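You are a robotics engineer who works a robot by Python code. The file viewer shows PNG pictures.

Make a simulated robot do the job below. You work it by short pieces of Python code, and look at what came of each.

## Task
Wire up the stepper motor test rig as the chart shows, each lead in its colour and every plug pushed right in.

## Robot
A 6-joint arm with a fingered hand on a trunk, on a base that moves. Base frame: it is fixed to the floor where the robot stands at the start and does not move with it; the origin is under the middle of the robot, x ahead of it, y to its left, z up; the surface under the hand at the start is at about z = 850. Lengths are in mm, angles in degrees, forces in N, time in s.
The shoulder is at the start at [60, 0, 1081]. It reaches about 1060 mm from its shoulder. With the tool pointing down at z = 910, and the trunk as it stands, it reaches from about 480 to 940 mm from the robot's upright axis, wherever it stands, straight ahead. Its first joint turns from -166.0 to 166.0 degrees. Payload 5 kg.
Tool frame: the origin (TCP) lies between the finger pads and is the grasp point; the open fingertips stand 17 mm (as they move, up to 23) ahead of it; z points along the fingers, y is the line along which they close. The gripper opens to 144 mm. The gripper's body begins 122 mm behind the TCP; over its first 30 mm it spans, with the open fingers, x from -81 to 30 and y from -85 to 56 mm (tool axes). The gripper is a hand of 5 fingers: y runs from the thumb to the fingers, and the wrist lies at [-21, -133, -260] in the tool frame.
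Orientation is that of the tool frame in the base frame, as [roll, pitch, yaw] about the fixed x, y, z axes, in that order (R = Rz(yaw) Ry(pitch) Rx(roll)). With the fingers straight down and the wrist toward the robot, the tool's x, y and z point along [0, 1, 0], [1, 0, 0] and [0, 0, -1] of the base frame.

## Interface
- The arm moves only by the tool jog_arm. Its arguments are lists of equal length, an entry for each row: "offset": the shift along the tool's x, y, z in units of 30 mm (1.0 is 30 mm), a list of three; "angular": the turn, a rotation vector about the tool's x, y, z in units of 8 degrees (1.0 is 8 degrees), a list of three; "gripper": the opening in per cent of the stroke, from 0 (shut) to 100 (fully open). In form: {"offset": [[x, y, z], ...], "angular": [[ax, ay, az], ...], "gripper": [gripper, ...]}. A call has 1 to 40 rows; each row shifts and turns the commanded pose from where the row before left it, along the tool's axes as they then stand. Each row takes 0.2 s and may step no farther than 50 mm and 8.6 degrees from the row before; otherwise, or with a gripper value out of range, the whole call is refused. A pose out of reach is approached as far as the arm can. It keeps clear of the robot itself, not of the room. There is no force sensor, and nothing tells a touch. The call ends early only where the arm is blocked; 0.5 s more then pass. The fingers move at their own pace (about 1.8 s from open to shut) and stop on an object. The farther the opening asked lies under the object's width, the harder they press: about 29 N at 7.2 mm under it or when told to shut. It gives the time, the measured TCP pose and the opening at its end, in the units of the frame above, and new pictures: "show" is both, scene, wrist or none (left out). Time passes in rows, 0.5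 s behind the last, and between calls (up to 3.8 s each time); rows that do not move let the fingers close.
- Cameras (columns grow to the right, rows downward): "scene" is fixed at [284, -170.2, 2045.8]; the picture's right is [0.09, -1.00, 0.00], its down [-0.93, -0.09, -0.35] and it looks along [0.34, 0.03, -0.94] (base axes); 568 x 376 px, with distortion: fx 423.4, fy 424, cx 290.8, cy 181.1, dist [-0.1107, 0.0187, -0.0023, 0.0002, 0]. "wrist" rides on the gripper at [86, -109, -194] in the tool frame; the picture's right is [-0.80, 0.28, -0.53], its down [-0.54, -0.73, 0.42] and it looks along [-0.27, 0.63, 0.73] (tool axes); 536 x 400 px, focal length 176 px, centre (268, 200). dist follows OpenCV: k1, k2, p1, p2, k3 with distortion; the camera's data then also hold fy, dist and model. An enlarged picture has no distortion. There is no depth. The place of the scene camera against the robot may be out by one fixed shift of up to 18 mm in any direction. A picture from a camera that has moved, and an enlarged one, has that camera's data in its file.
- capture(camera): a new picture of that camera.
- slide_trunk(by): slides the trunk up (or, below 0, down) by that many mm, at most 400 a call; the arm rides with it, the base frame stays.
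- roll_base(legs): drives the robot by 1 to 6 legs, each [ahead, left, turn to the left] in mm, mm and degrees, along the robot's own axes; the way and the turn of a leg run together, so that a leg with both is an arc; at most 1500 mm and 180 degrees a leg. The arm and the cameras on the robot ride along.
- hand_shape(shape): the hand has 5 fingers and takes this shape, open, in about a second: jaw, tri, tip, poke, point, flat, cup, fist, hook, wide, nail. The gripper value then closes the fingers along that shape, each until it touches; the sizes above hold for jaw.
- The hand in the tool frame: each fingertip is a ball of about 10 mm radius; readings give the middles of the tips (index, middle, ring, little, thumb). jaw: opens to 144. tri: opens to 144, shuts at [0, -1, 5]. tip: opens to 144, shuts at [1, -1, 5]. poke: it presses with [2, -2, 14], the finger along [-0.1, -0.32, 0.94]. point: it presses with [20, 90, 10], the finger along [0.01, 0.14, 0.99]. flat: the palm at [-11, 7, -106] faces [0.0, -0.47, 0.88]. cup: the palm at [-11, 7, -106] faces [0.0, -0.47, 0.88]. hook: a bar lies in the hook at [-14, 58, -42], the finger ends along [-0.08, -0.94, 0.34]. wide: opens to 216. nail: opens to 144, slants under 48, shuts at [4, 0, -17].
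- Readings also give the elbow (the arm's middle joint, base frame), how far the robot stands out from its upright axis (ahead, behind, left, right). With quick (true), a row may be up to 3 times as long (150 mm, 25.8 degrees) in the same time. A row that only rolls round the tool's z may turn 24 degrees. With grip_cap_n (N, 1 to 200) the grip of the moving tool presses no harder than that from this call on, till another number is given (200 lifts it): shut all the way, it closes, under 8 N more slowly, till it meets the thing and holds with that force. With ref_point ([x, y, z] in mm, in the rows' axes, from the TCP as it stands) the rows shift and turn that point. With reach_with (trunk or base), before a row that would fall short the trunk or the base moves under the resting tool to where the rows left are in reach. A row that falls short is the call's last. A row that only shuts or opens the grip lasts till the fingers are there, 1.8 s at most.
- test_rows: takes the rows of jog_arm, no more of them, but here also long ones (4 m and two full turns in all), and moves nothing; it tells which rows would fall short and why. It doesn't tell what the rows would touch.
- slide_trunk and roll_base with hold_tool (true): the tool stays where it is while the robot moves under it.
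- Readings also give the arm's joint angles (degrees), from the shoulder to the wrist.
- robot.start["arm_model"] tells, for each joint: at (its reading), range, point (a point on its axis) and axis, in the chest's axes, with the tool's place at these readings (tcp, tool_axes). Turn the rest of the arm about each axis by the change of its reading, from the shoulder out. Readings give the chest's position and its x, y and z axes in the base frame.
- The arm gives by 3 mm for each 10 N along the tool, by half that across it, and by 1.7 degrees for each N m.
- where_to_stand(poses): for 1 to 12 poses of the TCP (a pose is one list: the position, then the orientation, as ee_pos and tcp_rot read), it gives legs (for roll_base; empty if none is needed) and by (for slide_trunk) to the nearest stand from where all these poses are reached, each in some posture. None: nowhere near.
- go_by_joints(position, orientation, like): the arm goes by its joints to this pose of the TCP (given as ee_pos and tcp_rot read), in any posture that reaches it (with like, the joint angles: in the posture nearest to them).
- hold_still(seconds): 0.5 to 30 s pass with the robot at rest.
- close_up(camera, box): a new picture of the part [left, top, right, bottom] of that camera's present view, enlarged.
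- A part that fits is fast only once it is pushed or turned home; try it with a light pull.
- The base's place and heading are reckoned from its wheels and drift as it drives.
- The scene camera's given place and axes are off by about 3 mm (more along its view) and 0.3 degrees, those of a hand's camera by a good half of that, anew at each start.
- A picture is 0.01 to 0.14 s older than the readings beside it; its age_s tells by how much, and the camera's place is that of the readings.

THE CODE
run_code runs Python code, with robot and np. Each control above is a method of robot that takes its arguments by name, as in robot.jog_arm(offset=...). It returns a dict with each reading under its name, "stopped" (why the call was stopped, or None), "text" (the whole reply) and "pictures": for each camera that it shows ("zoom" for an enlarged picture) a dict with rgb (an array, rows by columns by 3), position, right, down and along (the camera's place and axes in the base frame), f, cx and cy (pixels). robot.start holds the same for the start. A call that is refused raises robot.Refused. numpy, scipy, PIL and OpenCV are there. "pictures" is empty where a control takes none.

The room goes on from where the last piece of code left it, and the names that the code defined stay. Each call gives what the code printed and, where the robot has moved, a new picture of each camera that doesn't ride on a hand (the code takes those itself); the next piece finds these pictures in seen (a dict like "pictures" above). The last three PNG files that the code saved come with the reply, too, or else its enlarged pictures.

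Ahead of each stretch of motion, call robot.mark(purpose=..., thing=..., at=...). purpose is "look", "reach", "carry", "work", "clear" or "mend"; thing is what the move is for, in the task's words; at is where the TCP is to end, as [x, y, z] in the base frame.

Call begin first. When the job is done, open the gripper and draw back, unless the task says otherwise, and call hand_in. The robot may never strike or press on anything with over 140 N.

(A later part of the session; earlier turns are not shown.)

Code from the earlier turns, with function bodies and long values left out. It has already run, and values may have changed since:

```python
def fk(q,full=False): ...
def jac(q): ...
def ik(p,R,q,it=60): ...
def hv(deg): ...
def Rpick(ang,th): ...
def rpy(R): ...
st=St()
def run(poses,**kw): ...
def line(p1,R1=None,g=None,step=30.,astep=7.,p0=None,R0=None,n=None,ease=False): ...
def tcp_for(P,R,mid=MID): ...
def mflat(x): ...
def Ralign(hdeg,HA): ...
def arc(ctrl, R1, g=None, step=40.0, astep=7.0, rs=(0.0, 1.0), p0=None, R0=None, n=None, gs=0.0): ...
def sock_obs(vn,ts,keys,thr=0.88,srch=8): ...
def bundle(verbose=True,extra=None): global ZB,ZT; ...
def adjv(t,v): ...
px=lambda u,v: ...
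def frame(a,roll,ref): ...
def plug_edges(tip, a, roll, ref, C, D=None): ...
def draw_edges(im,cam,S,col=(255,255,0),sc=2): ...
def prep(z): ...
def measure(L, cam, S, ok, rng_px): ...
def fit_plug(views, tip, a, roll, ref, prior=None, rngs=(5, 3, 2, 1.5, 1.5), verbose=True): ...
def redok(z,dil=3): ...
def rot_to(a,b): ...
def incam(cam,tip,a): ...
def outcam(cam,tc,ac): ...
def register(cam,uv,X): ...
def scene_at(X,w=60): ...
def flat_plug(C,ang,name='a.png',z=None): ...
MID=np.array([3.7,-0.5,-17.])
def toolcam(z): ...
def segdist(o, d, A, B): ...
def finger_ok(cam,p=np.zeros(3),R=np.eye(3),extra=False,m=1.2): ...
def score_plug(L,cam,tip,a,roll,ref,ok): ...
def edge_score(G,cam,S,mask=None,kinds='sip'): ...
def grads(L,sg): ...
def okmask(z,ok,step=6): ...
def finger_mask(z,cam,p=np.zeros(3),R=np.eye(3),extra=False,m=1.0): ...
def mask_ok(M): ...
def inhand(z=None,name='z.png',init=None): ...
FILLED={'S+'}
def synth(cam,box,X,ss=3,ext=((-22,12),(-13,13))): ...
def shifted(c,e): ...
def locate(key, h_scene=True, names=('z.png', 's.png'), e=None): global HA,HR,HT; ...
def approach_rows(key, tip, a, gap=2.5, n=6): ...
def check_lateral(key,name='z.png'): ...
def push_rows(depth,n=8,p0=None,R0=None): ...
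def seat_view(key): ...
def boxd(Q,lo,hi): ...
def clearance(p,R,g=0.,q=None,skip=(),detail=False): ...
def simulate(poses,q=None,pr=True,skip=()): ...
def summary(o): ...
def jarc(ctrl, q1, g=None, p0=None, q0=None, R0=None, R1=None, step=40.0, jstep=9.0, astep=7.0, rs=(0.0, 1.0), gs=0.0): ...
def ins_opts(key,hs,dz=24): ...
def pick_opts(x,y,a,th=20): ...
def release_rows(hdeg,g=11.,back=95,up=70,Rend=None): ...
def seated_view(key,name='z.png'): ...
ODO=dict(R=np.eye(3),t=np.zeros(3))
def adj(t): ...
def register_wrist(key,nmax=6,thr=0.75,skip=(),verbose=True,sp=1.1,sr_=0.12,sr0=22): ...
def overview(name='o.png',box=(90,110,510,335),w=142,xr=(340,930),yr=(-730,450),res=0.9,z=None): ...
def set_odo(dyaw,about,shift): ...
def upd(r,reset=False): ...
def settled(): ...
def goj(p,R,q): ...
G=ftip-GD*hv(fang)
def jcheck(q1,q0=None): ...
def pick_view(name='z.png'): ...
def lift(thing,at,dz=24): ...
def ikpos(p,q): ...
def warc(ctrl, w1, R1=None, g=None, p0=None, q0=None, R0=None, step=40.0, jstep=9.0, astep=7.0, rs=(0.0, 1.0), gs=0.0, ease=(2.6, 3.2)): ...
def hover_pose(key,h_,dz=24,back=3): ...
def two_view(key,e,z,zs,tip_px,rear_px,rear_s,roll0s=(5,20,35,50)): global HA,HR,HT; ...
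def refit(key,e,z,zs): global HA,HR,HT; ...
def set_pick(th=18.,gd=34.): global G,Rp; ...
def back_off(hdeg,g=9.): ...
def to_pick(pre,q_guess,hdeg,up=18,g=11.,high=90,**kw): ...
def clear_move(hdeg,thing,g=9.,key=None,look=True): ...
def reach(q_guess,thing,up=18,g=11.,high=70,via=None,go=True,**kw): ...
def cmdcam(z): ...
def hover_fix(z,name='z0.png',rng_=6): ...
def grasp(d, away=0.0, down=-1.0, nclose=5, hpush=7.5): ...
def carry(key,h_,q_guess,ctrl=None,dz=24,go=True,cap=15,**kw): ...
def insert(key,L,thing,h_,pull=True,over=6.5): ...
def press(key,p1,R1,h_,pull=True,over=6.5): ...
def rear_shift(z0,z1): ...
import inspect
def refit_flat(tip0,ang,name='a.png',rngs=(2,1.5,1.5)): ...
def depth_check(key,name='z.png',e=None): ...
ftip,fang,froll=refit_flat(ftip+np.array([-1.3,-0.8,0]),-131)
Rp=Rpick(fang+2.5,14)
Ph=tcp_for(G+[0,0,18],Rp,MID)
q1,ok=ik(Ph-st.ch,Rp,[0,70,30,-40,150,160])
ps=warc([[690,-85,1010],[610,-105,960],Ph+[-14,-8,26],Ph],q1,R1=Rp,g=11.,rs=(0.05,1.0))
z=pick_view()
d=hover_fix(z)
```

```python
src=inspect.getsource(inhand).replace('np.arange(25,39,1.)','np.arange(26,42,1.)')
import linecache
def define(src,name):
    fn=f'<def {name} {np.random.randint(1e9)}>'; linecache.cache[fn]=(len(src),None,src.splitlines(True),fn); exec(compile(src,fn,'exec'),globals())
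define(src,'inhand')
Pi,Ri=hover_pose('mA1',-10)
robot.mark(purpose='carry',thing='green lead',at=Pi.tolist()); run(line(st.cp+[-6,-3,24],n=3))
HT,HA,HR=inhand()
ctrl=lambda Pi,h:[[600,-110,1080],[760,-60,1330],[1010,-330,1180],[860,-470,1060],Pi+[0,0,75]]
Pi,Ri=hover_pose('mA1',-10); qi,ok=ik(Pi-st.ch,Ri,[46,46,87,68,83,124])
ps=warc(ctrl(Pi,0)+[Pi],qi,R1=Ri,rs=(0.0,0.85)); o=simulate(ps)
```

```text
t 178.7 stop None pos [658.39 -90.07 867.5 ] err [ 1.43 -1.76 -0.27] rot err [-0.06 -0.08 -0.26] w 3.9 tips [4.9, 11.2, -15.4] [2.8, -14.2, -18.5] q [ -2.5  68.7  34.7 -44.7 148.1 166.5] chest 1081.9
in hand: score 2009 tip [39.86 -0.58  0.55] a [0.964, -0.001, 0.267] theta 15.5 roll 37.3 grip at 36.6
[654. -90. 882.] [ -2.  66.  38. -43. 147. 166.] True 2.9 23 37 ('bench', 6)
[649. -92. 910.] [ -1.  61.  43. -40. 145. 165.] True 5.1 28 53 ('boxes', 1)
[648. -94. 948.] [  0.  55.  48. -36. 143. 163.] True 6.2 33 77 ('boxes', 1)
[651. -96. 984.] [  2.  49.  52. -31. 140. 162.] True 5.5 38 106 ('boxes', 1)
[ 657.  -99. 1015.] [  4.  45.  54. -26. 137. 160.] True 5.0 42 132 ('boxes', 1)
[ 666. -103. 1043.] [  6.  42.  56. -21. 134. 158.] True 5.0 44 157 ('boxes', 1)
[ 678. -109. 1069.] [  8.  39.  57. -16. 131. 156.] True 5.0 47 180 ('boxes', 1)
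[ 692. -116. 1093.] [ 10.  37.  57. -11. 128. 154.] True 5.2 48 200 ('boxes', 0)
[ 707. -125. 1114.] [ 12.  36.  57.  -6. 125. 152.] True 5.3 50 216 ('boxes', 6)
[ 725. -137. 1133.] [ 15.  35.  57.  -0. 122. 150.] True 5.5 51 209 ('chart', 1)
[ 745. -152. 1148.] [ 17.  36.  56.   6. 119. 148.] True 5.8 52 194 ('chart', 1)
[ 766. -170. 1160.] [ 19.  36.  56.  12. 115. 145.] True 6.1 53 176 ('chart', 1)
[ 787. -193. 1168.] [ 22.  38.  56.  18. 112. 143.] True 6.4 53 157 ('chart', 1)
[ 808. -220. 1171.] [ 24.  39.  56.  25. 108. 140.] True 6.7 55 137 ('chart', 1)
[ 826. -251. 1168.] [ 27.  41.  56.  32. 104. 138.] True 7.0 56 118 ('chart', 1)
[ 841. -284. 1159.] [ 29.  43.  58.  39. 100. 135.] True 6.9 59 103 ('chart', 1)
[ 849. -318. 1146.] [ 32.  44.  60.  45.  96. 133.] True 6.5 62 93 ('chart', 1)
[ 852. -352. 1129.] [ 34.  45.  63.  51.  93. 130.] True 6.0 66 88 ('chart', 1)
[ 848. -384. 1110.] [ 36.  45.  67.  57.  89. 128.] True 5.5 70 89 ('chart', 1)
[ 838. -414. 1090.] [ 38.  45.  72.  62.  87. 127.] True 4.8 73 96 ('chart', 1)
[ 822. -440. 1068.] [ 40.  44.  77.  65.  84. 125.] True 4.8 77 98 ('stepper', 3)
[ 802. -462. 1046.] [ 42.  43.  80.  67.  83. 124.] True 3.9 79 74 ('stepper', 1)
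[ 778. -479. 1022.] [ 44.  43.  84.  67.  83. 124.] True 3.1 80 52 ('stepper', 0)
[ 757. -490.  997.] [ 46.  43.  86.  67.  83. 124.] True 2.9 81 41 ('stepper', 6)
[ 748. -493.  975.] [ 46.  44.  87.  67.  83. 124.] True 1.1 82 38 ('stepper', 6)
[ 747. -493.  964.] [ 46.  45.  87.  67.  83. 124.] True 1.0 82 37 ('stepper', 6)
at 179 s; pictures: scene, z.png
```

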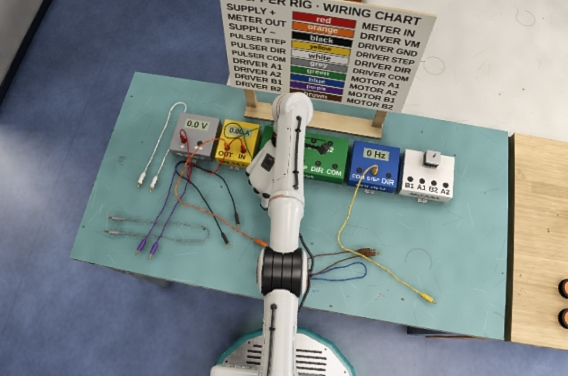

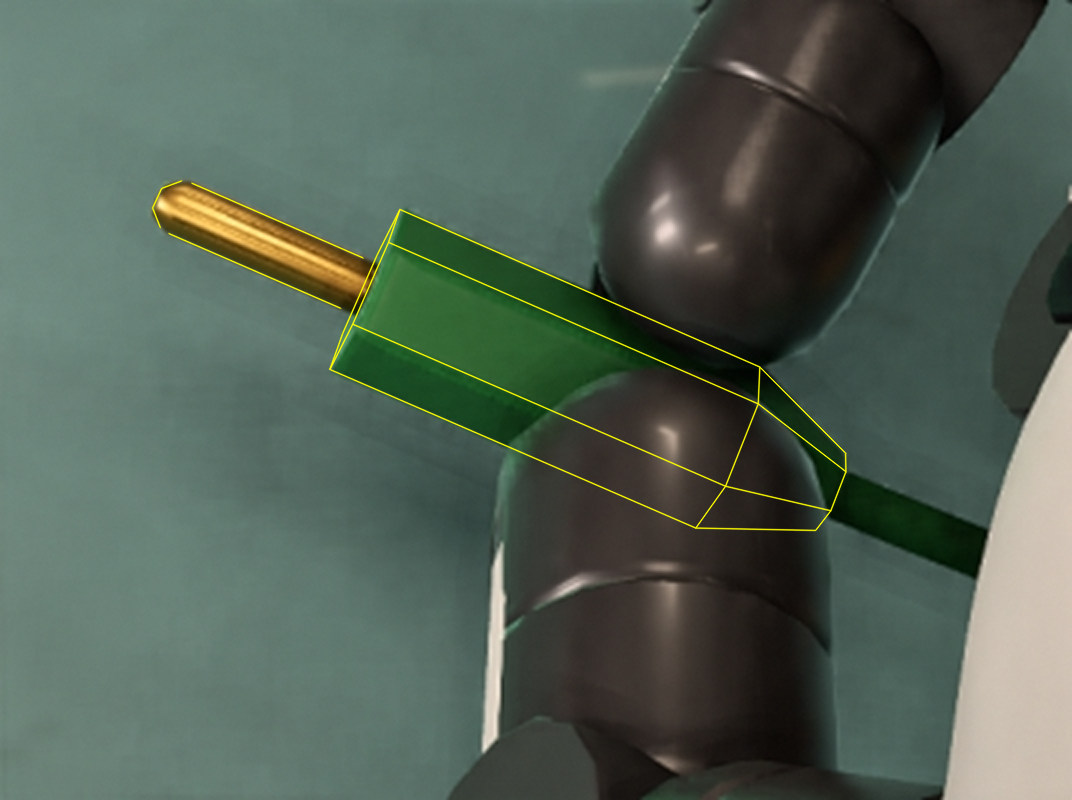

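```python
ctrl=lambda Pi,h:[[560,-90,1100],[760,90,1330],[1080,-20,1320],[980,-330,1150],[900,-470,1080],Pi+[0,0,85]]
ps=warc(ctrl(Pi,0)+[Pi],qi,R1=Ri,rs=(0.0,0.62)); o=simulate(ps)
```

```text
[652. -88. 881.] [ -3.  66.  38. -43. 147. 166.] True 3.3 24 36 ('bench', 6)
[644. -86. 909.] [ -2.  61.  44. -40. 145. 165.] True 5.9 29 57 ('boxes', 1)
[638. -82. 946.] [ -1.  54.  50. -35. 142. 163.] True 6.7 35 83 ('boxes', 1)
[638. -75. 981.] [  0.  48.  55. -30. 139. 161.] True 5.7 41 110 ('boxes', 1)
[ 642.  -69. 1011.] [  1.  44.  57. -25. 136. 159.] True 5.1 44 135 ('boxes', 1)
[ 649.  -62. 1039.] [  2.  40.  59. -20. 133. 157.] True 5.1 48 158 ('boxes', 1)
[ 658.  -56. 1064.] [  4.  37.  61. -15. 131. 155.] True 5.2 50 179 ('boxes', 1)
[ 670.  -51. 1087.] [  5.  35.  62.  -9. 127. 153.] True 5.3 52 199 ('boxes', 1)
[ 684.  -46. 1110.] [  6.  34.  62.  -4. 124. 151.] True 5.4 54 218 ('boxes', 0)
[ 700.  -42. 1131.] [  7.  32.  62.   2. 121. 149.] True 5.6 56 228 ('MIN', 6)
[ 718.  -40. 1151.] [  8.  32.  62.   7. 118. 147.] True 5.7 57 225 ('chart', 1)
[ 739.  -39. 1170.] [  9.  32.  62.  13. 114. 145.] True 5.9 58 209 ('chart', 1)
[ 762.  -41. 1187.] [ 10.  33.  61.  19. 111. 143.] True 6.1 58 191 ('chart', 1)
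[ 788.  -47. 1202.] [ 12.  34.  60.  26. 107. 140.] True 6.3 58 170 ('chart', 1)
[ 815.  -58. 1214.] [ 13.  36.  59.  32. 104. 138.] True 6.5 58 146 ('chart', 1)
[ 844.  -75. 1222.] [ 14.  38.  57.  39. 100. 135.] True 6.7 58 120 ('chart', 1)
[ 872. -100. 1225.] [ 16.  41.  56.  46.  96. 133.] True 6.9 59 93 ('chart', 1)
[ 894. -131. 1221.] [ 18.  43.  56.  52.  92. 130.] True 6.4 60 71 ('chart', 1)
[ 910. -164. 1213.] [ 19.  44.  57.  58.  89. 128.] True 5.7 62 54 ('chart', 1)
[ 919. -199. 1201.] [ 21.  45.  59.  63.  86. 126.] True 4.9 64 43 ('chart', 1)
[ 922. -234. 1187.] [ 23.  45.  62.  67.  84. 125.] True 3.9 67 37 ('chart', 1)
[ 921. -269. 1171.] [ 25.  47.  62.  67.  83. 124.] True 2.2 67 34 ('chart', 1)
[ 915. -303. 1155.] [ 28.  47.  62.  67.  83. 124.] True 2.3 67 36 ('chart', 1)
[ 905. -335. 1138.] [ 30.  48.  64.  67.  83. 124.] True 2.3 68 41 ('chart', 1)
[ 892. -366. 1120.] [ 32.  47.  66.  67.  83. 124.] True 2.3 70 51 ('chart', 1)
[ 875. -395. 1103.] [ 35.  47.  68.  67.  83. 124.] True 2.6 72 63 ('chart', 0)
[ 855. -422. 1084.] [ 37.  46.  72.  67.  83. 124.] True 3.1 74 78 ('chart', 6)
[ 832. -446. 1065.] [ 39.  45.  75.  67.  83. 124.] True 3.5 76 92 ('stepper', 3)
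[ 806. -466. 1045.] [ 42.  44.  79.  67.  83. 124.] True 3.9 78 73 ('stepper', 1)
[ 780. -482. 1023.] [ 44.  43.  83.  67.  83. 124.] True 4.0 80 52 ('stepper', 0)
[ 757. -490.  997.] [ 46.  43.  86.  67.  83. 124.] True 3.3 81 40 ('stepper', 6)
[ 748. -493.  975.] [ 46.  44.  87.  67.  83. 124.] True 1.1 82 37 ('stepper', 6)
[ 747. -493.  964.] [ 46.  45.  87.  67.  83. 124.] True 1.0 82 37 ('stepper', 6)
at 179 s; pictures: none, as the robot has not moved
```

```python
ctrl=lambda Pi,h:[[560,-90,1100],[760,90,1330],[1055,-20,1320],[965,-330,1150],[900,-470,1080],Pi+[0,0,85]]
if carry('mA1',-10,[46,46,87,68,83,124],ctrl=ctrl,rs=(0.0,0.62)):
    LW,LB=locate('mA1'); overview('w.png',xr=(620,950),yr=(-640,120),res=0.6)
```

```text
{'ok': True, 'n': 33, 'maxstep': np.float64(6.9), 'travel': 148, 'sv': 24, 'clr': [(36, 'bench'), (83, 'boxes'), (134, 'boxes'), (178, 'boxes'), (217, 'boxes'), (230, 'chart'), (198, 'chart'), (154, 'chart'), (103, 'chart'), (65, 'chart'), (47, 'chart'), (45, 'chart'), (57, 'chart'), (81, 'chart'), (73, 'stepper'), (40, 'stepper'), (37, 'stepper')], 'q': array([ 46.,  45.,  87.,  67.,  83., 124.])}
pin low point 889 seated: {'bench': (np.float64(21.6), 24), 'boxes': (np.float64(11.3), 6)} [ 46.  50.  86.  69.  83. 121.]
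t 186.5 stop None pos [ 744.06 -493.91  964.6 ] err [-2.53 -0.76  0.95] rot err [-0.1   0.21 -0.01] w 1.4 tips [4.9, 10.9, -15.1] [2.8, -12.4, -17.6] q [ 46.5  44.7  87.6  67.2  83.  124.9] chest 1081.2
register [('mA1', 0.98), ('mB2', 0.97), ('mB1', 0.97), ('mA2', 0.98), ('PDIR', 0.94), ('PCOM', 0.9)] e [-0.6   0.26  0.35 -0.12  0.02  0.06] sd [0.39 0.27 0.43] max res 0.07
in hand: score 2230 tip [40.24 -0.83 -0.51] a [0.967, 0.006, 0.253] theta 14.7 roll 32.7 grip at 36.7
wrist only: tip-socket [-6.6   0.57 25.77] axis [-0.018, 0.01, -1.0]
scene: depth shift -3.0 score 0 median 0
both: tip-socket [-7.95  0.09 25.41] axis [-0.022, 0.007, -1.0] tool [40.92 -1.53 -1.61]
true tool - commanded [-2.32  0.09  1.8 ] [0.06 0.26 0.12]
at 187 s; pictures: scene, z.png, s.png, w.png
```

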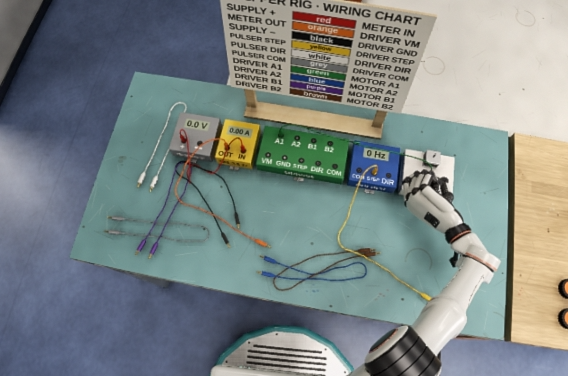

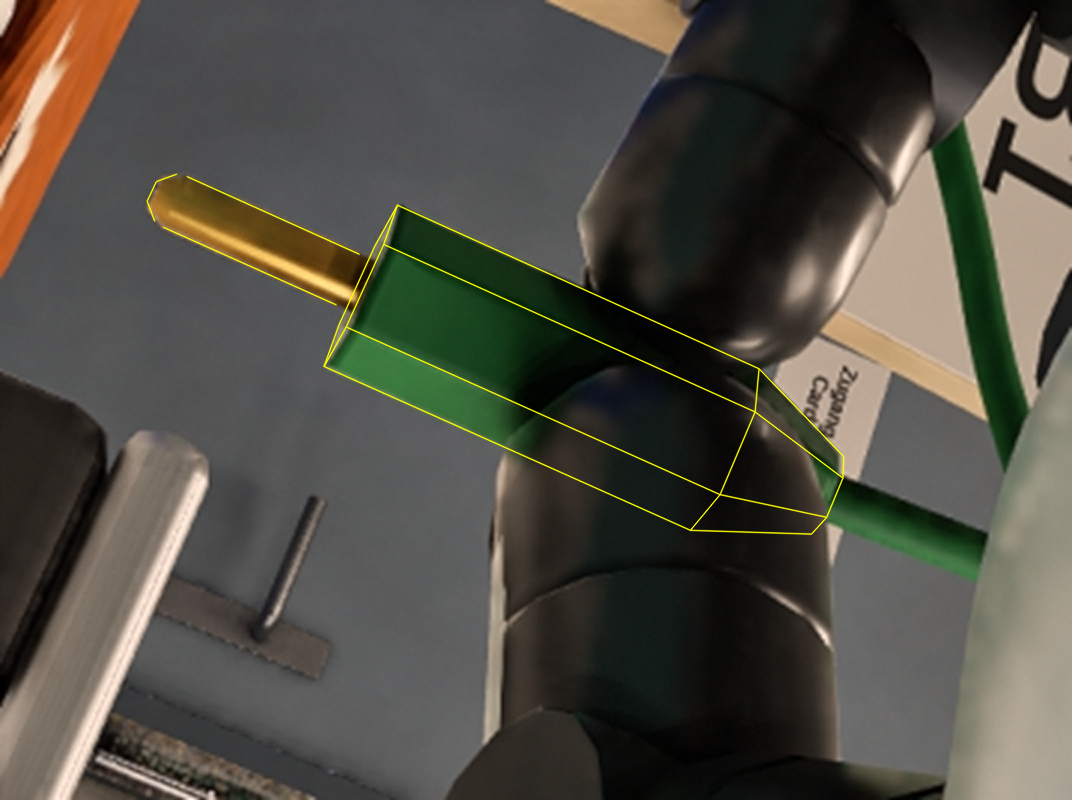

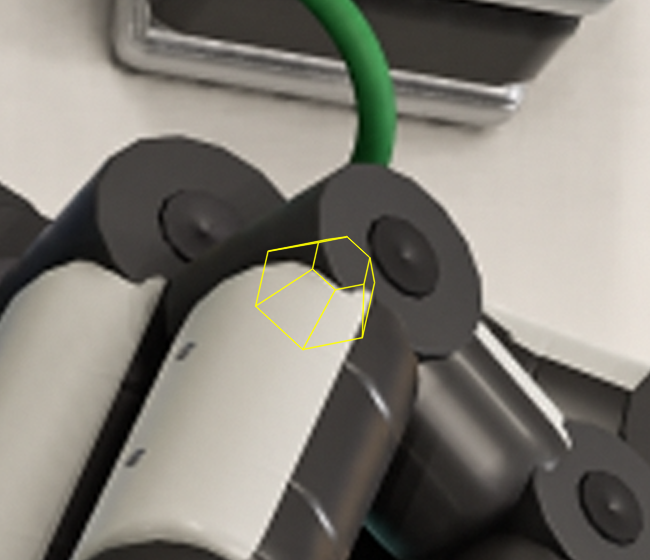

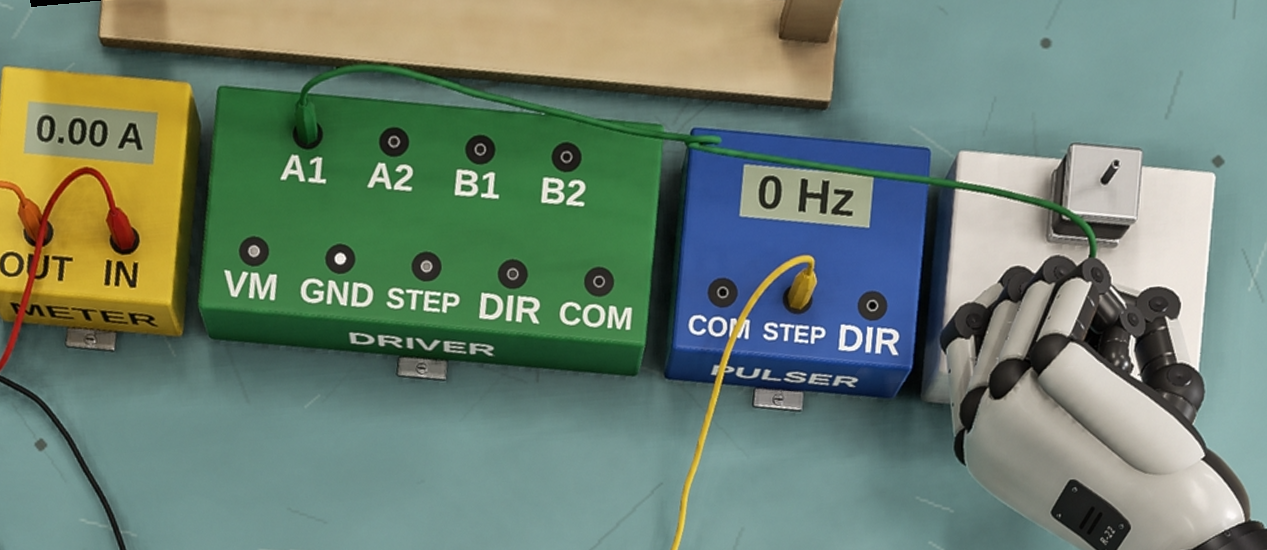

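```python
def press(key,p1,R1,h_,pull=True,over=7.0):
    h=hv(h_); D=2.5+16+over; d0=p1[2]-st.cp[2]
    ps=[(p1+[0,0,-(d0+(D-d0)*t)]+(st.lean-h*0.9)*min(1,t*1.3),R1,0.) for t in (.12,.34,.58,.8,.94,1,1)]
    r=run(ps,grip_cap_n=200); depth_check(key,'z2.png',st.e)
    if pull:
        run(line(st.cp+[0,0,8.5]+h*0.5,n=4),grip_cap_n=4)
        depth_check(key,'z.png',st.e)
    return True
src=inspect.getsource(locate).replace("    z=zoom('wrist',260,234,60); HT","    st.e=e\n    z=zoom('wrist',260,234,60); HT"); define(src,'locate')
src=inspect.getsource(insert).replace('over=6.5','over=7.0'); define(src,'insert')
st.e=np.array([-0.6,0.26,0.35,-0.12,0.02,0.06])
st.cp0z=st.cp[2]; ok=insert('mA1',LW,'green lead',-10); print(ok)
```

```text
t 189.1 stop None pos [ 751.86 -494.28  932.3 ] err [-1.2  -0.86  0.87] rot err [-0.1   0.07 -0.06] w 1.4 tips [4.9, 10.9, -15.1] [2.8, -12.4, -17.6] q [ 46.1  48.7  86.1  68.7  82.8 121.7] chest 1081.2
settled [ 751.76 -492.81  933.55] err [-1.3   0.61  2.12] rot err [0.06 0.01 0.19]
hand lag -0.3 plug shift 0.5 0.5 -> pin in by 6.3
t 190.7 stop None pos [ 750.46 -493.29  919.8 ] err [-1.26 -0.1   4.87] rot err [ 0.04 -0.25  0.02] w 0.6 tips [6.6, 11.3, -14.8] [1.1, -12.5, -17.8] q [ 46.2  50.   85.9  69.2  83.1 120.2] chest 1081.2
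camera height corrected by 1.5
camera [ 528.03 -563.19  890.49] px/mm at plug 14.3
t 192.0 stop None pos [ 748.86 -493.89  923.6 ] err [-3.35 -0.62  0.17] rot err [-0.08 -0.03  0.14] w 1.5 tips [5.0, 10.9, -14.7] [4.6, -14.3, -18.0] q [ 46.2  49.4  86.3  68.8  83.  120.6] chest 1081.1
camera height corrected by 0.2
camera [ 527.53 -562.99  894.07] px/mm at plug 14.3
True
at 192 s; pictures: scene, z1.png, z2.png, z.png
```

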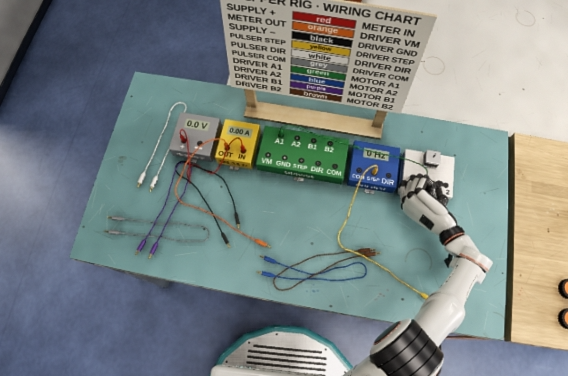

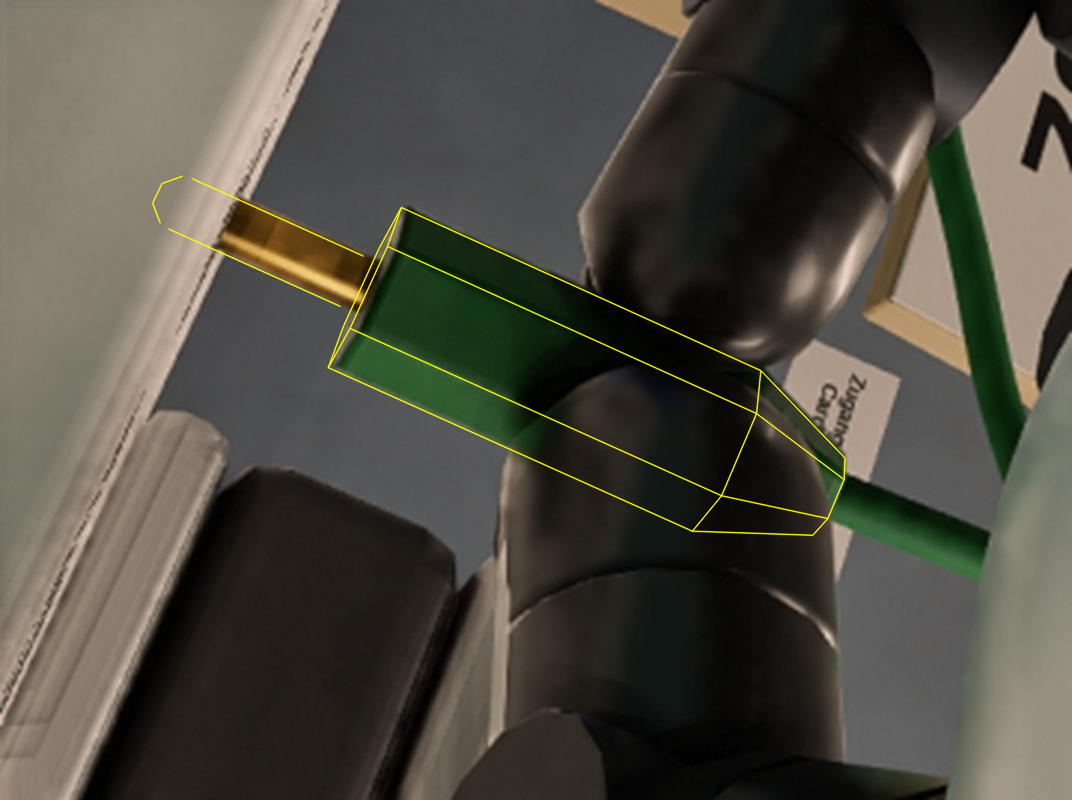

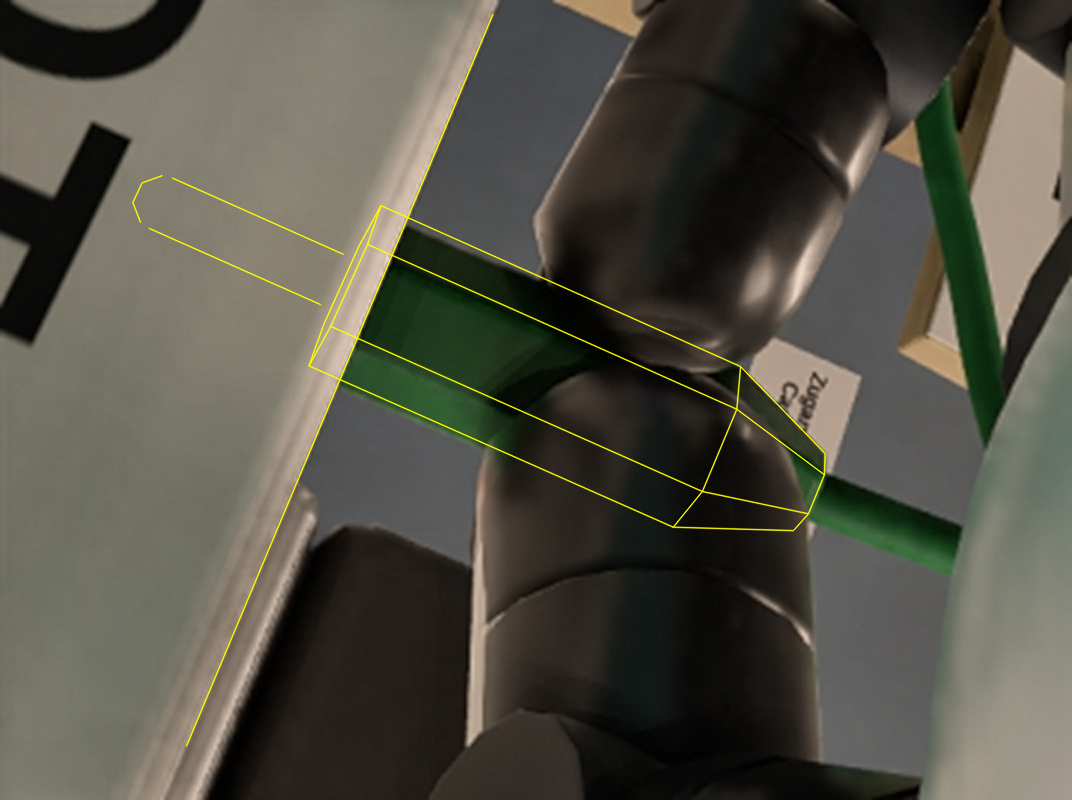

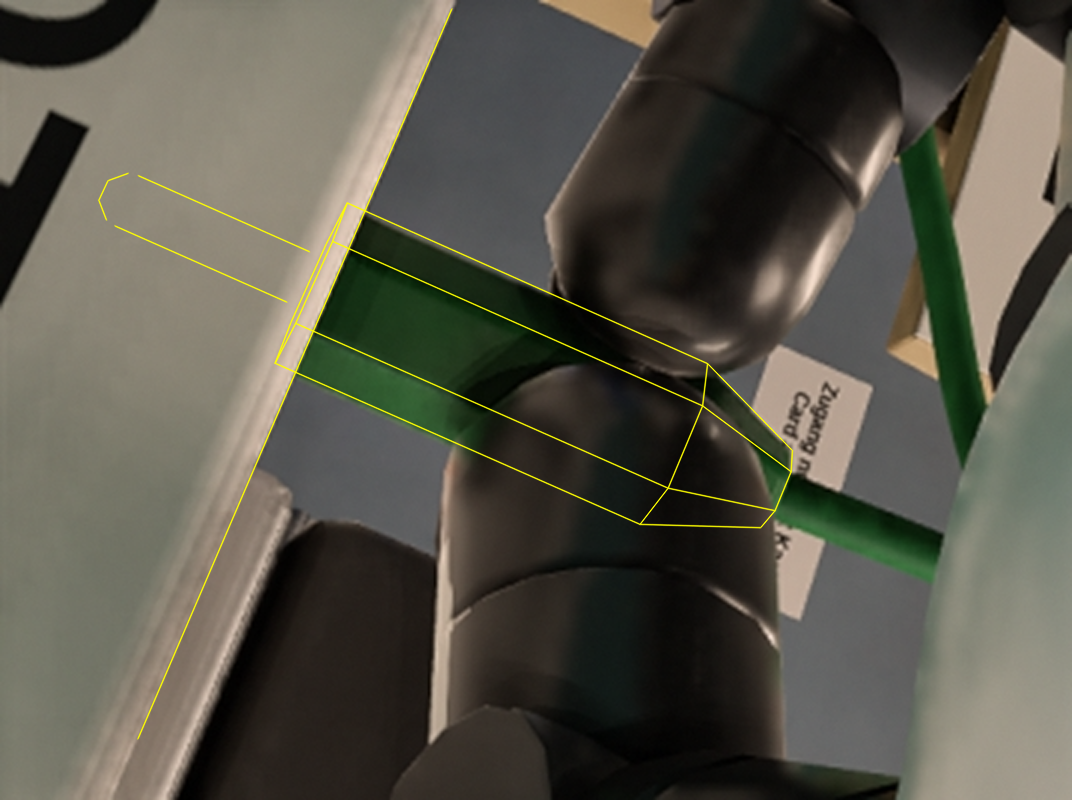

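```python
FILLED.add('mA1'); clear_move(-10,'green lead',key='mA1',look=False); seated_view('mA1'); overview();
```

```text
t 194.6 stop None pos [ 693.12 -482.17  959.2 ] err [-0.    0.69 -0.23] rot err [-0.08 -0.03  0.14] w 13.8 tips [4.4, 17.5, -15.5] [3.0, -17.7, -17.7] q [ 49.6  39.8  98.   65.9  86.  117.4] chest 1081.2
at 195 s; pictures: scene, z.png, o.png
```

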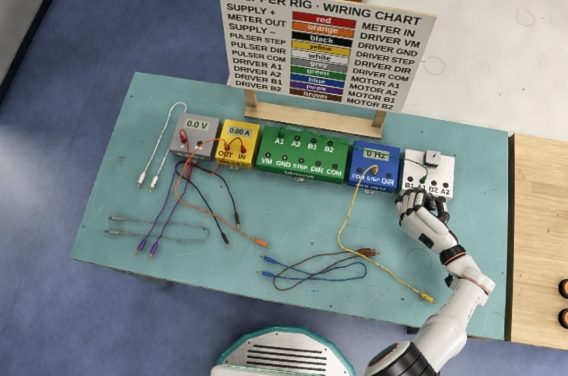

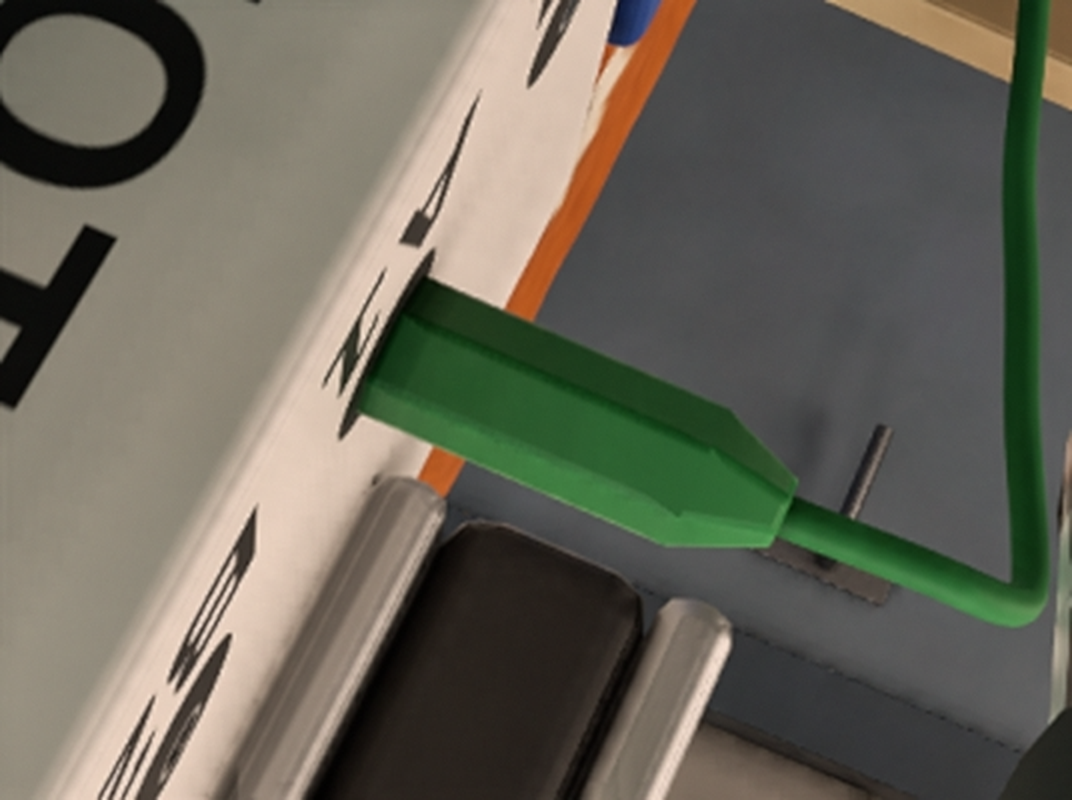

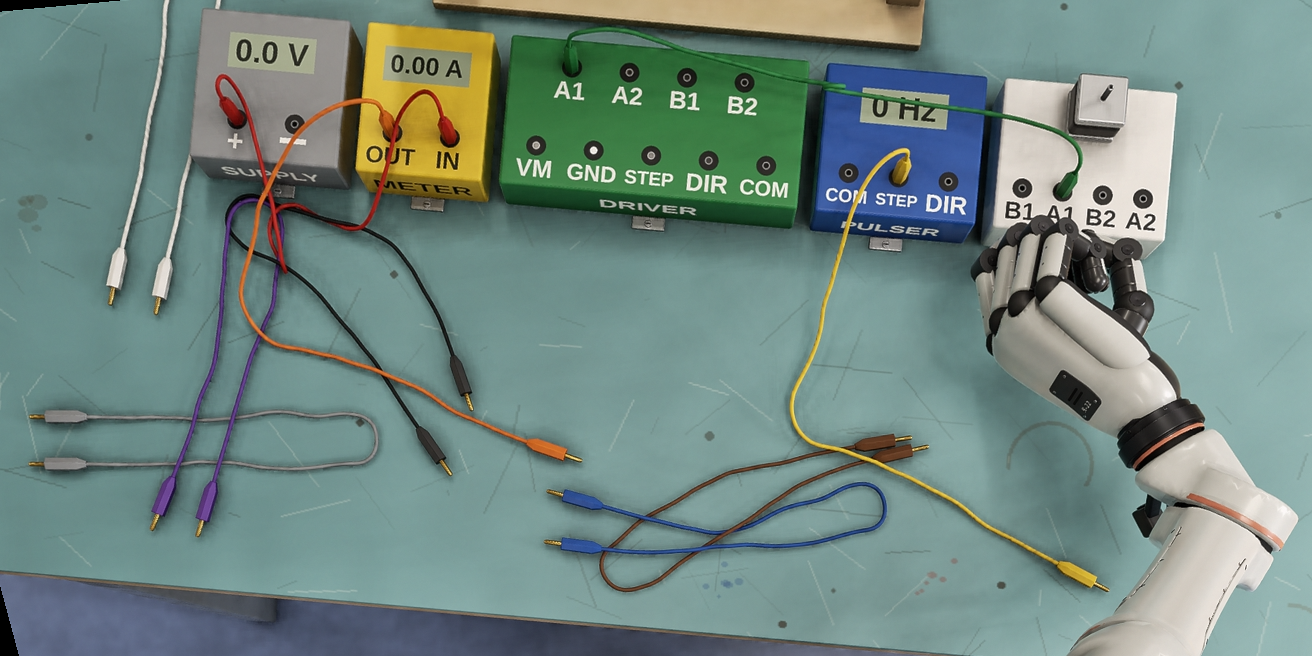

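```python
overview('o.png',box=(240,225,400,305),w=60,xr=(370,570),yr=(-420,0),res=0.3);
```

```text
at 195 s; pictures: o.png
```

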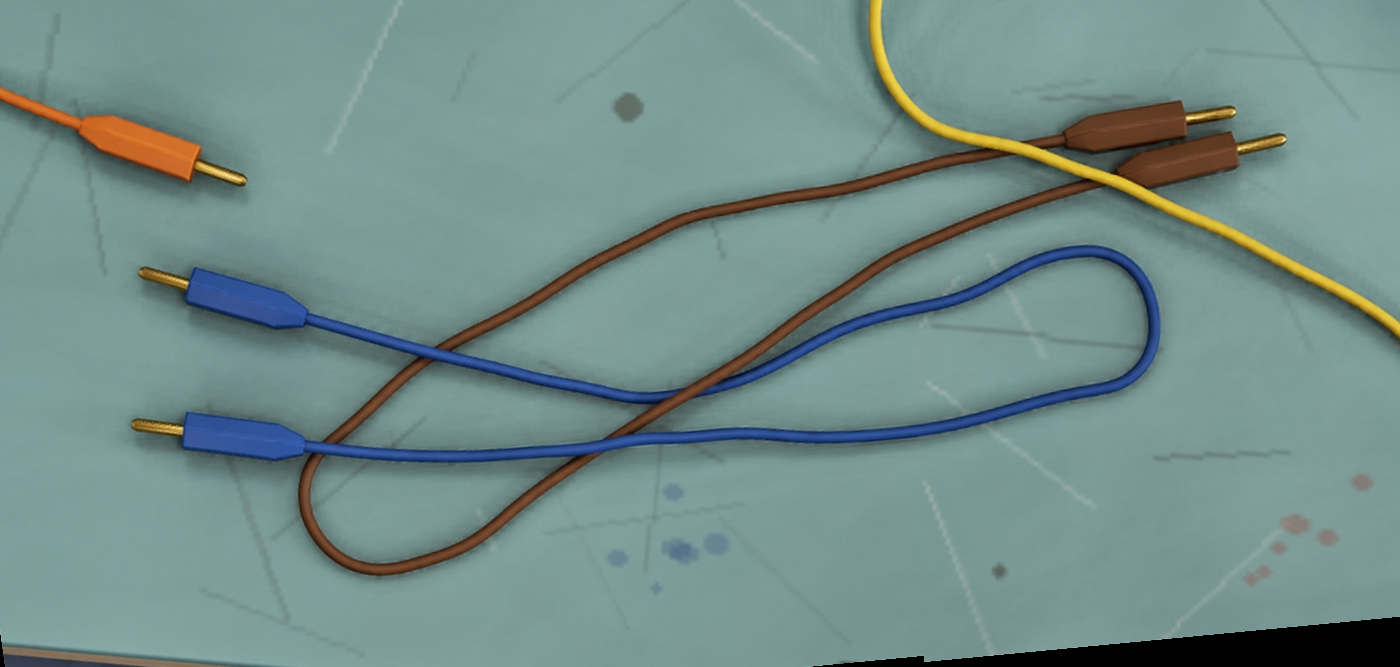

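```python
ftip,fang,froll=flat_plug((481,-76),78); set_pick(gd=37)
for nm,(x,y,a) in dict(blue=(G[0],G[1],fang),purple=(480,265,165),ptail=(580,-50,110),Yl=(413,-520,-115),orange=(525,-38,-110),Bu=(533,-338,-83),btail1=(590,-130,-125),btail2=(600,-180,-170),white=(689,345,168),grey=(556,393,90),black=(590,35,-165)).items():
    print(nm,end=' '); pick_opts(x,y,a,16)
ins_opts('A2',[0,5,10,15])
print(st.q)
```

```text
tip [488.38 -41.76 856.46] ang 74.5 roll 56.1
blue pick []
purple pick [[-29, 33, 103, 46, 50, -99], [-29, 33, 103, -107, -50, 107]]
ptail pick [[5, 20, 125, 73, 32, -100], [5, 20, 125, -91, -32, 96]]
Yl pick [[34, 43, 85, -52, 106, 149]]
orange pick [[-13, 46, 80, -134, -114, 73]]
Bu pick [[8, 41, 90, -53, 102, 148]]
btail1 pick [[-1, 55, 64, -127, -124, 83]]
btail2 pick [[13, 51, 71, -118, -106, 97], [13, 51, 71, -6, 106, -150]]
white pick []
grey pick [[-51, 38, 95, 126, -26, -65], [-51, 38, 95, -67, 26, 102]]
black pick [[-7, 49, 75, -116, -96, 102], [-7, 49, 75, 6, 96, -136]]
A2 0 [[11, 39, 99, 97, 64, 120], [11, 39, 99, -48, -64, -25]] {'bench': (np.float64(16.1), 24), 'boxes': (np.float64(5.6), 6), 'A1': (np.float64(4.5), 7)}
A2 5 [[13, 41, 95, 89, 68, 123], [13, 41, 95, -54, -68, -20]] {'bench': (np.float64(16.1), 24), 'boxes': (np.float64(5.6), 6), 'A1': (np.float64(8.3), 7)}
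A2 10 [[14, 44, 91, -59, -73, -15], [14, 44, 91, 81, 73, 125]] {'bench': (np.float64(16.1), 24), 'boxes': (np.float64(5.6), 6), 'A1': (np.float64(12.1), 7)}
A2 15 [[15, 46, 87, -63, -78, -10], [15, 46, 87, 74, 78, 126]] {'bench': (np.float64(16.1), 24), 'boxes': (np.float64(5.6), 6), 'A1': (np.float64(15.9), 7)}
[ 49.6  39.8  98.   65.9  86.  117.4]
at 195 s; pictures: a.png
```

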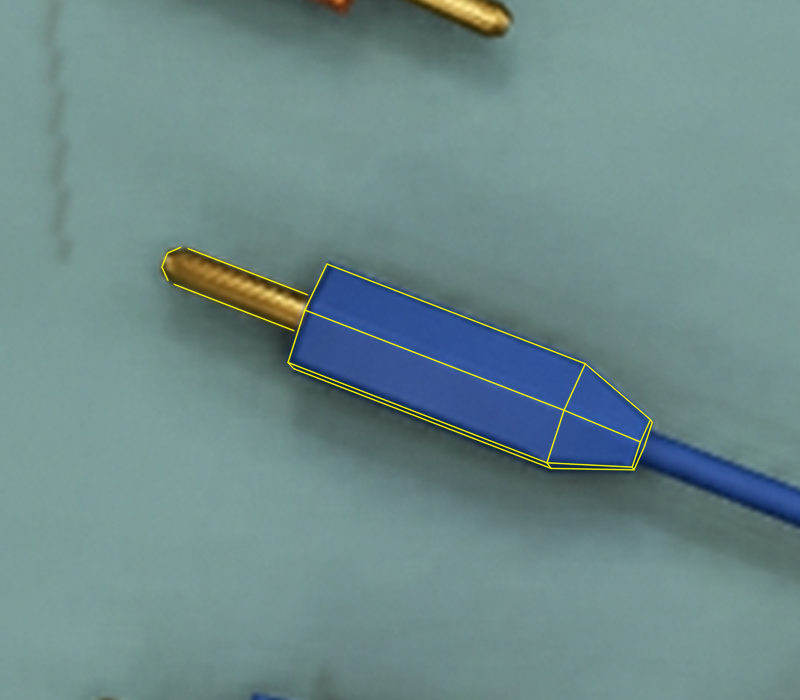

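```python
for th in (12,14,16):
  for da in (0,-8,8):
    R_=Rpick(fang+da,th); p_=tcp_for(G,R_,MID)
    print(th,da,[ (np.round(ik(p_-st.ch,R_,g0)[0]).astype(int).tolist(),ik(p_-st.ch,R_,g0)[1]) for g0 in ([0,10,140,90,20,-120],[0,10,140,-90,-20,60])])
R_=Rpick(fang,15); p_=tcp_for(G,R_,MID)
for sh in ([-30,0,0],[-60,0,0],[0,0,100],[0,0,-100],[0,0,150],[0,-100,0],[0,100,0]):
    print(sh,[ (np.round(ik(p_-st.ch-sh,R_,g0)[0]).astype(int).tolist(),ik(p_-st.ch-sh,R_,g0)[1]) for g0 in ([0,10,140,90,20,-120],[0,10,140,-90,-20,60])])
print(st.ch,ODO)
```

```text
12 0 [([-6, 0, 151, 200, 12, -181], True), ([-6, 0, 151, 26, -12, 5], True)]
12 -8 [([-11, 0, 151, 231, 16, -204], True), ([-11, 0, 151, 59, -16, -16], True)]
12 8 [([-2, 1, 151, 156, 12, -147], True), ([-2, 1, 151, -18, -12, 39], True)]
14 0 [([-5, 0, 152, 185, 13, -167], True), ([-5, 0, 152, 11, -13, 20], True)]
14 -8 [([-9, 0, 152, 220, 16, -193], True), ([-9, 0, 152, 48, -16, -4], True)]
14 8 [([0, 1, 151, 145, 14, -138], True), ([0, 1, 151, -28, -14, 49], True)]
16 0 [([-3, 0, 152, 172, 14, -155], True), ([-3, 0, 152, -1, -14, 32], True)]
16 -8 [([-8, 0, 153, 208, 16, -181], True), ([-8, 0, 153, 36, -16, 7], True)]
16 8 [([1, 1, 151, 137, 17, -132], True), ([1, 1, 151, -34, -17, 57], True)]
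[-30, 0, 0] [([-4, 4, 147, 177, 12, -159], True), ([-4, 4, 147, 3, -12, 27], True)]
[-60, 0, 0] [([-3, 8, 142, 176, 11, -158], True), ([-3, 8, 142, 2, -11, 28], True)]
[0, 0, 100] [([-4, 23, 150, 171, 37, -166], True), ([-4, 23, 150, 10, -37, 33], True)]
[0, 0, -100] [([-4, -18, 149, -5, 11, 23], True), ([-4, -18, 149, -179, -11, 209], True)]
[0, 0, 150] [([-4, 34, 146, 168, 47, -168], True), ([-4, 34, 146, 13, -47, 36], True)]
[0, -100, 0] [([-24, 3, 148, 231, 18, -199], True), ([-24, 3, 148, 60, -18, -10], True)]
[0, 100, 0] [([17, 2, 150, 121, 19, -124], True), ([17, 2, 150, -50, -19, 66], True)]
[   2.26 -144.34 1081.2 ] {'R': array([[ 1., -0.,  0.],
       [ 0.,  1.,  0.],
       [ 0.,  0.,  1.]]), 't': array([ 0.71, -1.44,  0.  ])}
at 195 s; pictures: none, as the robot has not moved
```

```python
print({k:v for k,v in robot.start.items() if k not in ('pictures','arm_model','text')})
print(robot.start['text'][:1500])
def pose_list(p,R):
    po=ODO['R'].T@(np.array(p,float)-ODO['t']); return [float(v) for v in po]+[float(v) for v in rpy(ODO['R'].T@R)]
Rb=Rpick(fang,16); pb=tcp_for(G,Rb,MID); Pi,Ri=hover_pose('A2',10)
print(robot.where_to_stand(poses=[pose_list(pb,Rb),pose_list(Pi,Ri)]))
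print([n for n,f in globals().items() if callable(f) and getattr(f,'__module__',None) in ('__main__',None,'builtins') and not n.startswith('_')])
```

```text
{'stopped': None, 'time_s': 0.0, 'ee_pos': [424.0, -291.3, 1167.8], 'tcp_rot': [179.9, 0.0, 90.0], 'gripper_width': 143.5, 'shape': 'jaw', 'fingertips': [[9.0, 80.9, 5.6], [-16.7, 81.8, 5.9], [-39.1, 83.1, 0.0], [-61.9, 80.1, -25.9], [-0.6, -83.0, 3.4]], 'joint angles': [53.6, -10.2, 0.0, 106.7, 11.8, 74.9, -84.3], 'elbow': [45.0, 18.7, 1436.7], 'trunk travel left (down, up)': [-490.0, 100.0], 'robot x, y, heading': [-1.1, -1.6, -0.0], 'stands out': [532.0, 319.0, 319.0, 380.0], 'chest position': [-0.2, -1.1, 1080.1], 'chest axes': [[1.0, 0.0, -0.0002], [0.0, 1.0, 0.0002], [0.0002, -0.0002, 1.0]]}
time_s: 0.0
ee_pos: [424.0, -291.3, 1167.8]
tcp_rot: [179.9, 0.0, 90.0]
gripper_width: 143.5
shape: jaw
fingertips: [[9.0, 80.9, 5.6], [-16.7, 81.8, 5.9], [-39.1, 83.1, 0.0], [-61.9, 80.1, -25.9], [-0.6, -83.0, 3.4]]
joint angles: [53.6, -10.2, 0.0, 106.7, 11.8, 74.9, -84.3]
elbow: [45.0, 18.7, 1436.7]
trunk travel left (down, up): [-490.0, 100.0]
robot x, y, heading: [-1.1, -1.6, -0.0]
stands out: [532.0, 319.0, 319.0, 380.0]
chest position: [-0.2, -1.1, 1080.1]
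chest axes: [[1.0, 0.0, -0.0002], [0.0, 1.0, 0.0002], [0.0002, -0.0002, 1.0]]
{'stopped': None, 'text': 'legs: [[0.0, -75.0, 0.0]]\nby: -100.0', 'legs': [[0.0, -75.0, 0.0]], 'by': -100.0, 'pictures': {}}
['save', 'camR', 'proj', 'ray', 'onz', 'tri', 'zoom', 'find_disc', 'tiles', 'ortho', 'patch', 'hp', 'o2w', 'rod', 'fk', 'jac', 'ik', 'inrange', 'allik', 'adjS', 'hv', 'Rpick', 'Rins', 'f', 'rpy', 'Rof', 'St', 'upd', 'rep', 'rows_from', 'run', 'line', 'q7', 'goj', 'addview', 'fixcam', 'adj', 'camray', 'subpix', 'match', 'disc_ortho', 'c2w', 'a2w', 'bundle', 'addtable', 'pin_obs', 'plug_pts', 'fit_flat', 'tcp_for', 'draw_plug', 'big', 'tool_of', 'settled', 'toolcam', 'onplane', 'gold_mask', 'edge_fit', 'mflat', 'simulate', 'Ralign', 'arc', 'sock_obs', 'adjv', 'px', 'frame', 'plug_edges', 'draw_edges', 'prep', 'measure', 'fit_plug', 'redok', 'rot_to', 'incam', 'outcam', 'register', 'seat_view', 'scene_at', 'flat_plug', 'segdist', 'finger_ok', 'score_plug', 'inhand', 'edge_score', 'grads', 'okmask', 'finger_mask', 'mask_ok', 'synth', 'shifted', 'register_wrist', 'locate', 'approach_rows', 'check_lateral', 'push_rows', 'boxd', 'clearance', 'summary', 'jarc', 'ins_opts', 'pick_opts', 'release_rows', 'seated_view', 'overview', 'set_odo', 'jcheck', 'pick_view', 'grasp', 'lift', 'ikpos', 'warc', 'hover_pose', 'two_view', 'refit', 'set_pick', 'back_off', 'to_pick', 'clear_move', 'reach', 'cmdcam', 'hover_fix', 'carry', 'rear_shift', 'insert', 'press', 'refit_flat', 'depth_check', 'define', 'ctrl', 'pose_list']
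at 195 s; pictures: scene
```

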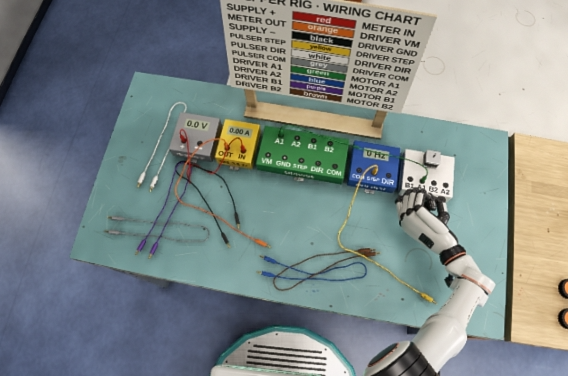

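```python
ftip,fang,froll=flat_plug((440,-74),85); set_pick(th=16,gd=37)
for dz in (-220,-245,-270):
    p_=tcp_for(G,Rp,MID)-Rp[:,1]*14; q_,ok=ik(p_-st.ch-[0,0,dz],Rp,[0,-40,140,0,30,20]); print(dz,np.round(q_),ok,round(np.linalg.svd(jac(q_)[2],compute_uv=False)[-1]),np.round(fk(q_,True)[2]+st.ch+[0,0,dz]).tolist())
```

```text
tip [442.68 -39.58 856.46] ang 82.8 roll 0.5
-220 [  1. -38. 144.   5.  42.  -9.] True 38 [[62.0, -144.0, 690.0], [62.0, -144.0, 862.0], [-124.0, -140.0, 1165.0], [13.0, -143.0, 1166.0], [281.0, -148.0, 1089.0], [325.0, -138.0, 1035.0]]
-245 [  1. -39. 141.   2.  46.  -8.] True 41 [[62.0, -144.0, 665.0], [62.0, -144.0, 837.0], [-128.0, -140.0, 1137.0], [8.0, -143.0, 1148.0], [281.0, -148.0, 1089.0], [325.0, -138.0, 1035.0]]
-270 [  1. -39. 138.  -0.  50.  -8.] True 44 [[62.0, -144.0, 640.0], [62.0, -144.0, 812.0], [-131.0, -140.0, 1111.0], [5.0, -143.0, 1130.0], [281.0, -148.0, 1089.0], [325.0, -138.0, 1035.0]]
at 195 s; pictures: a.png
```

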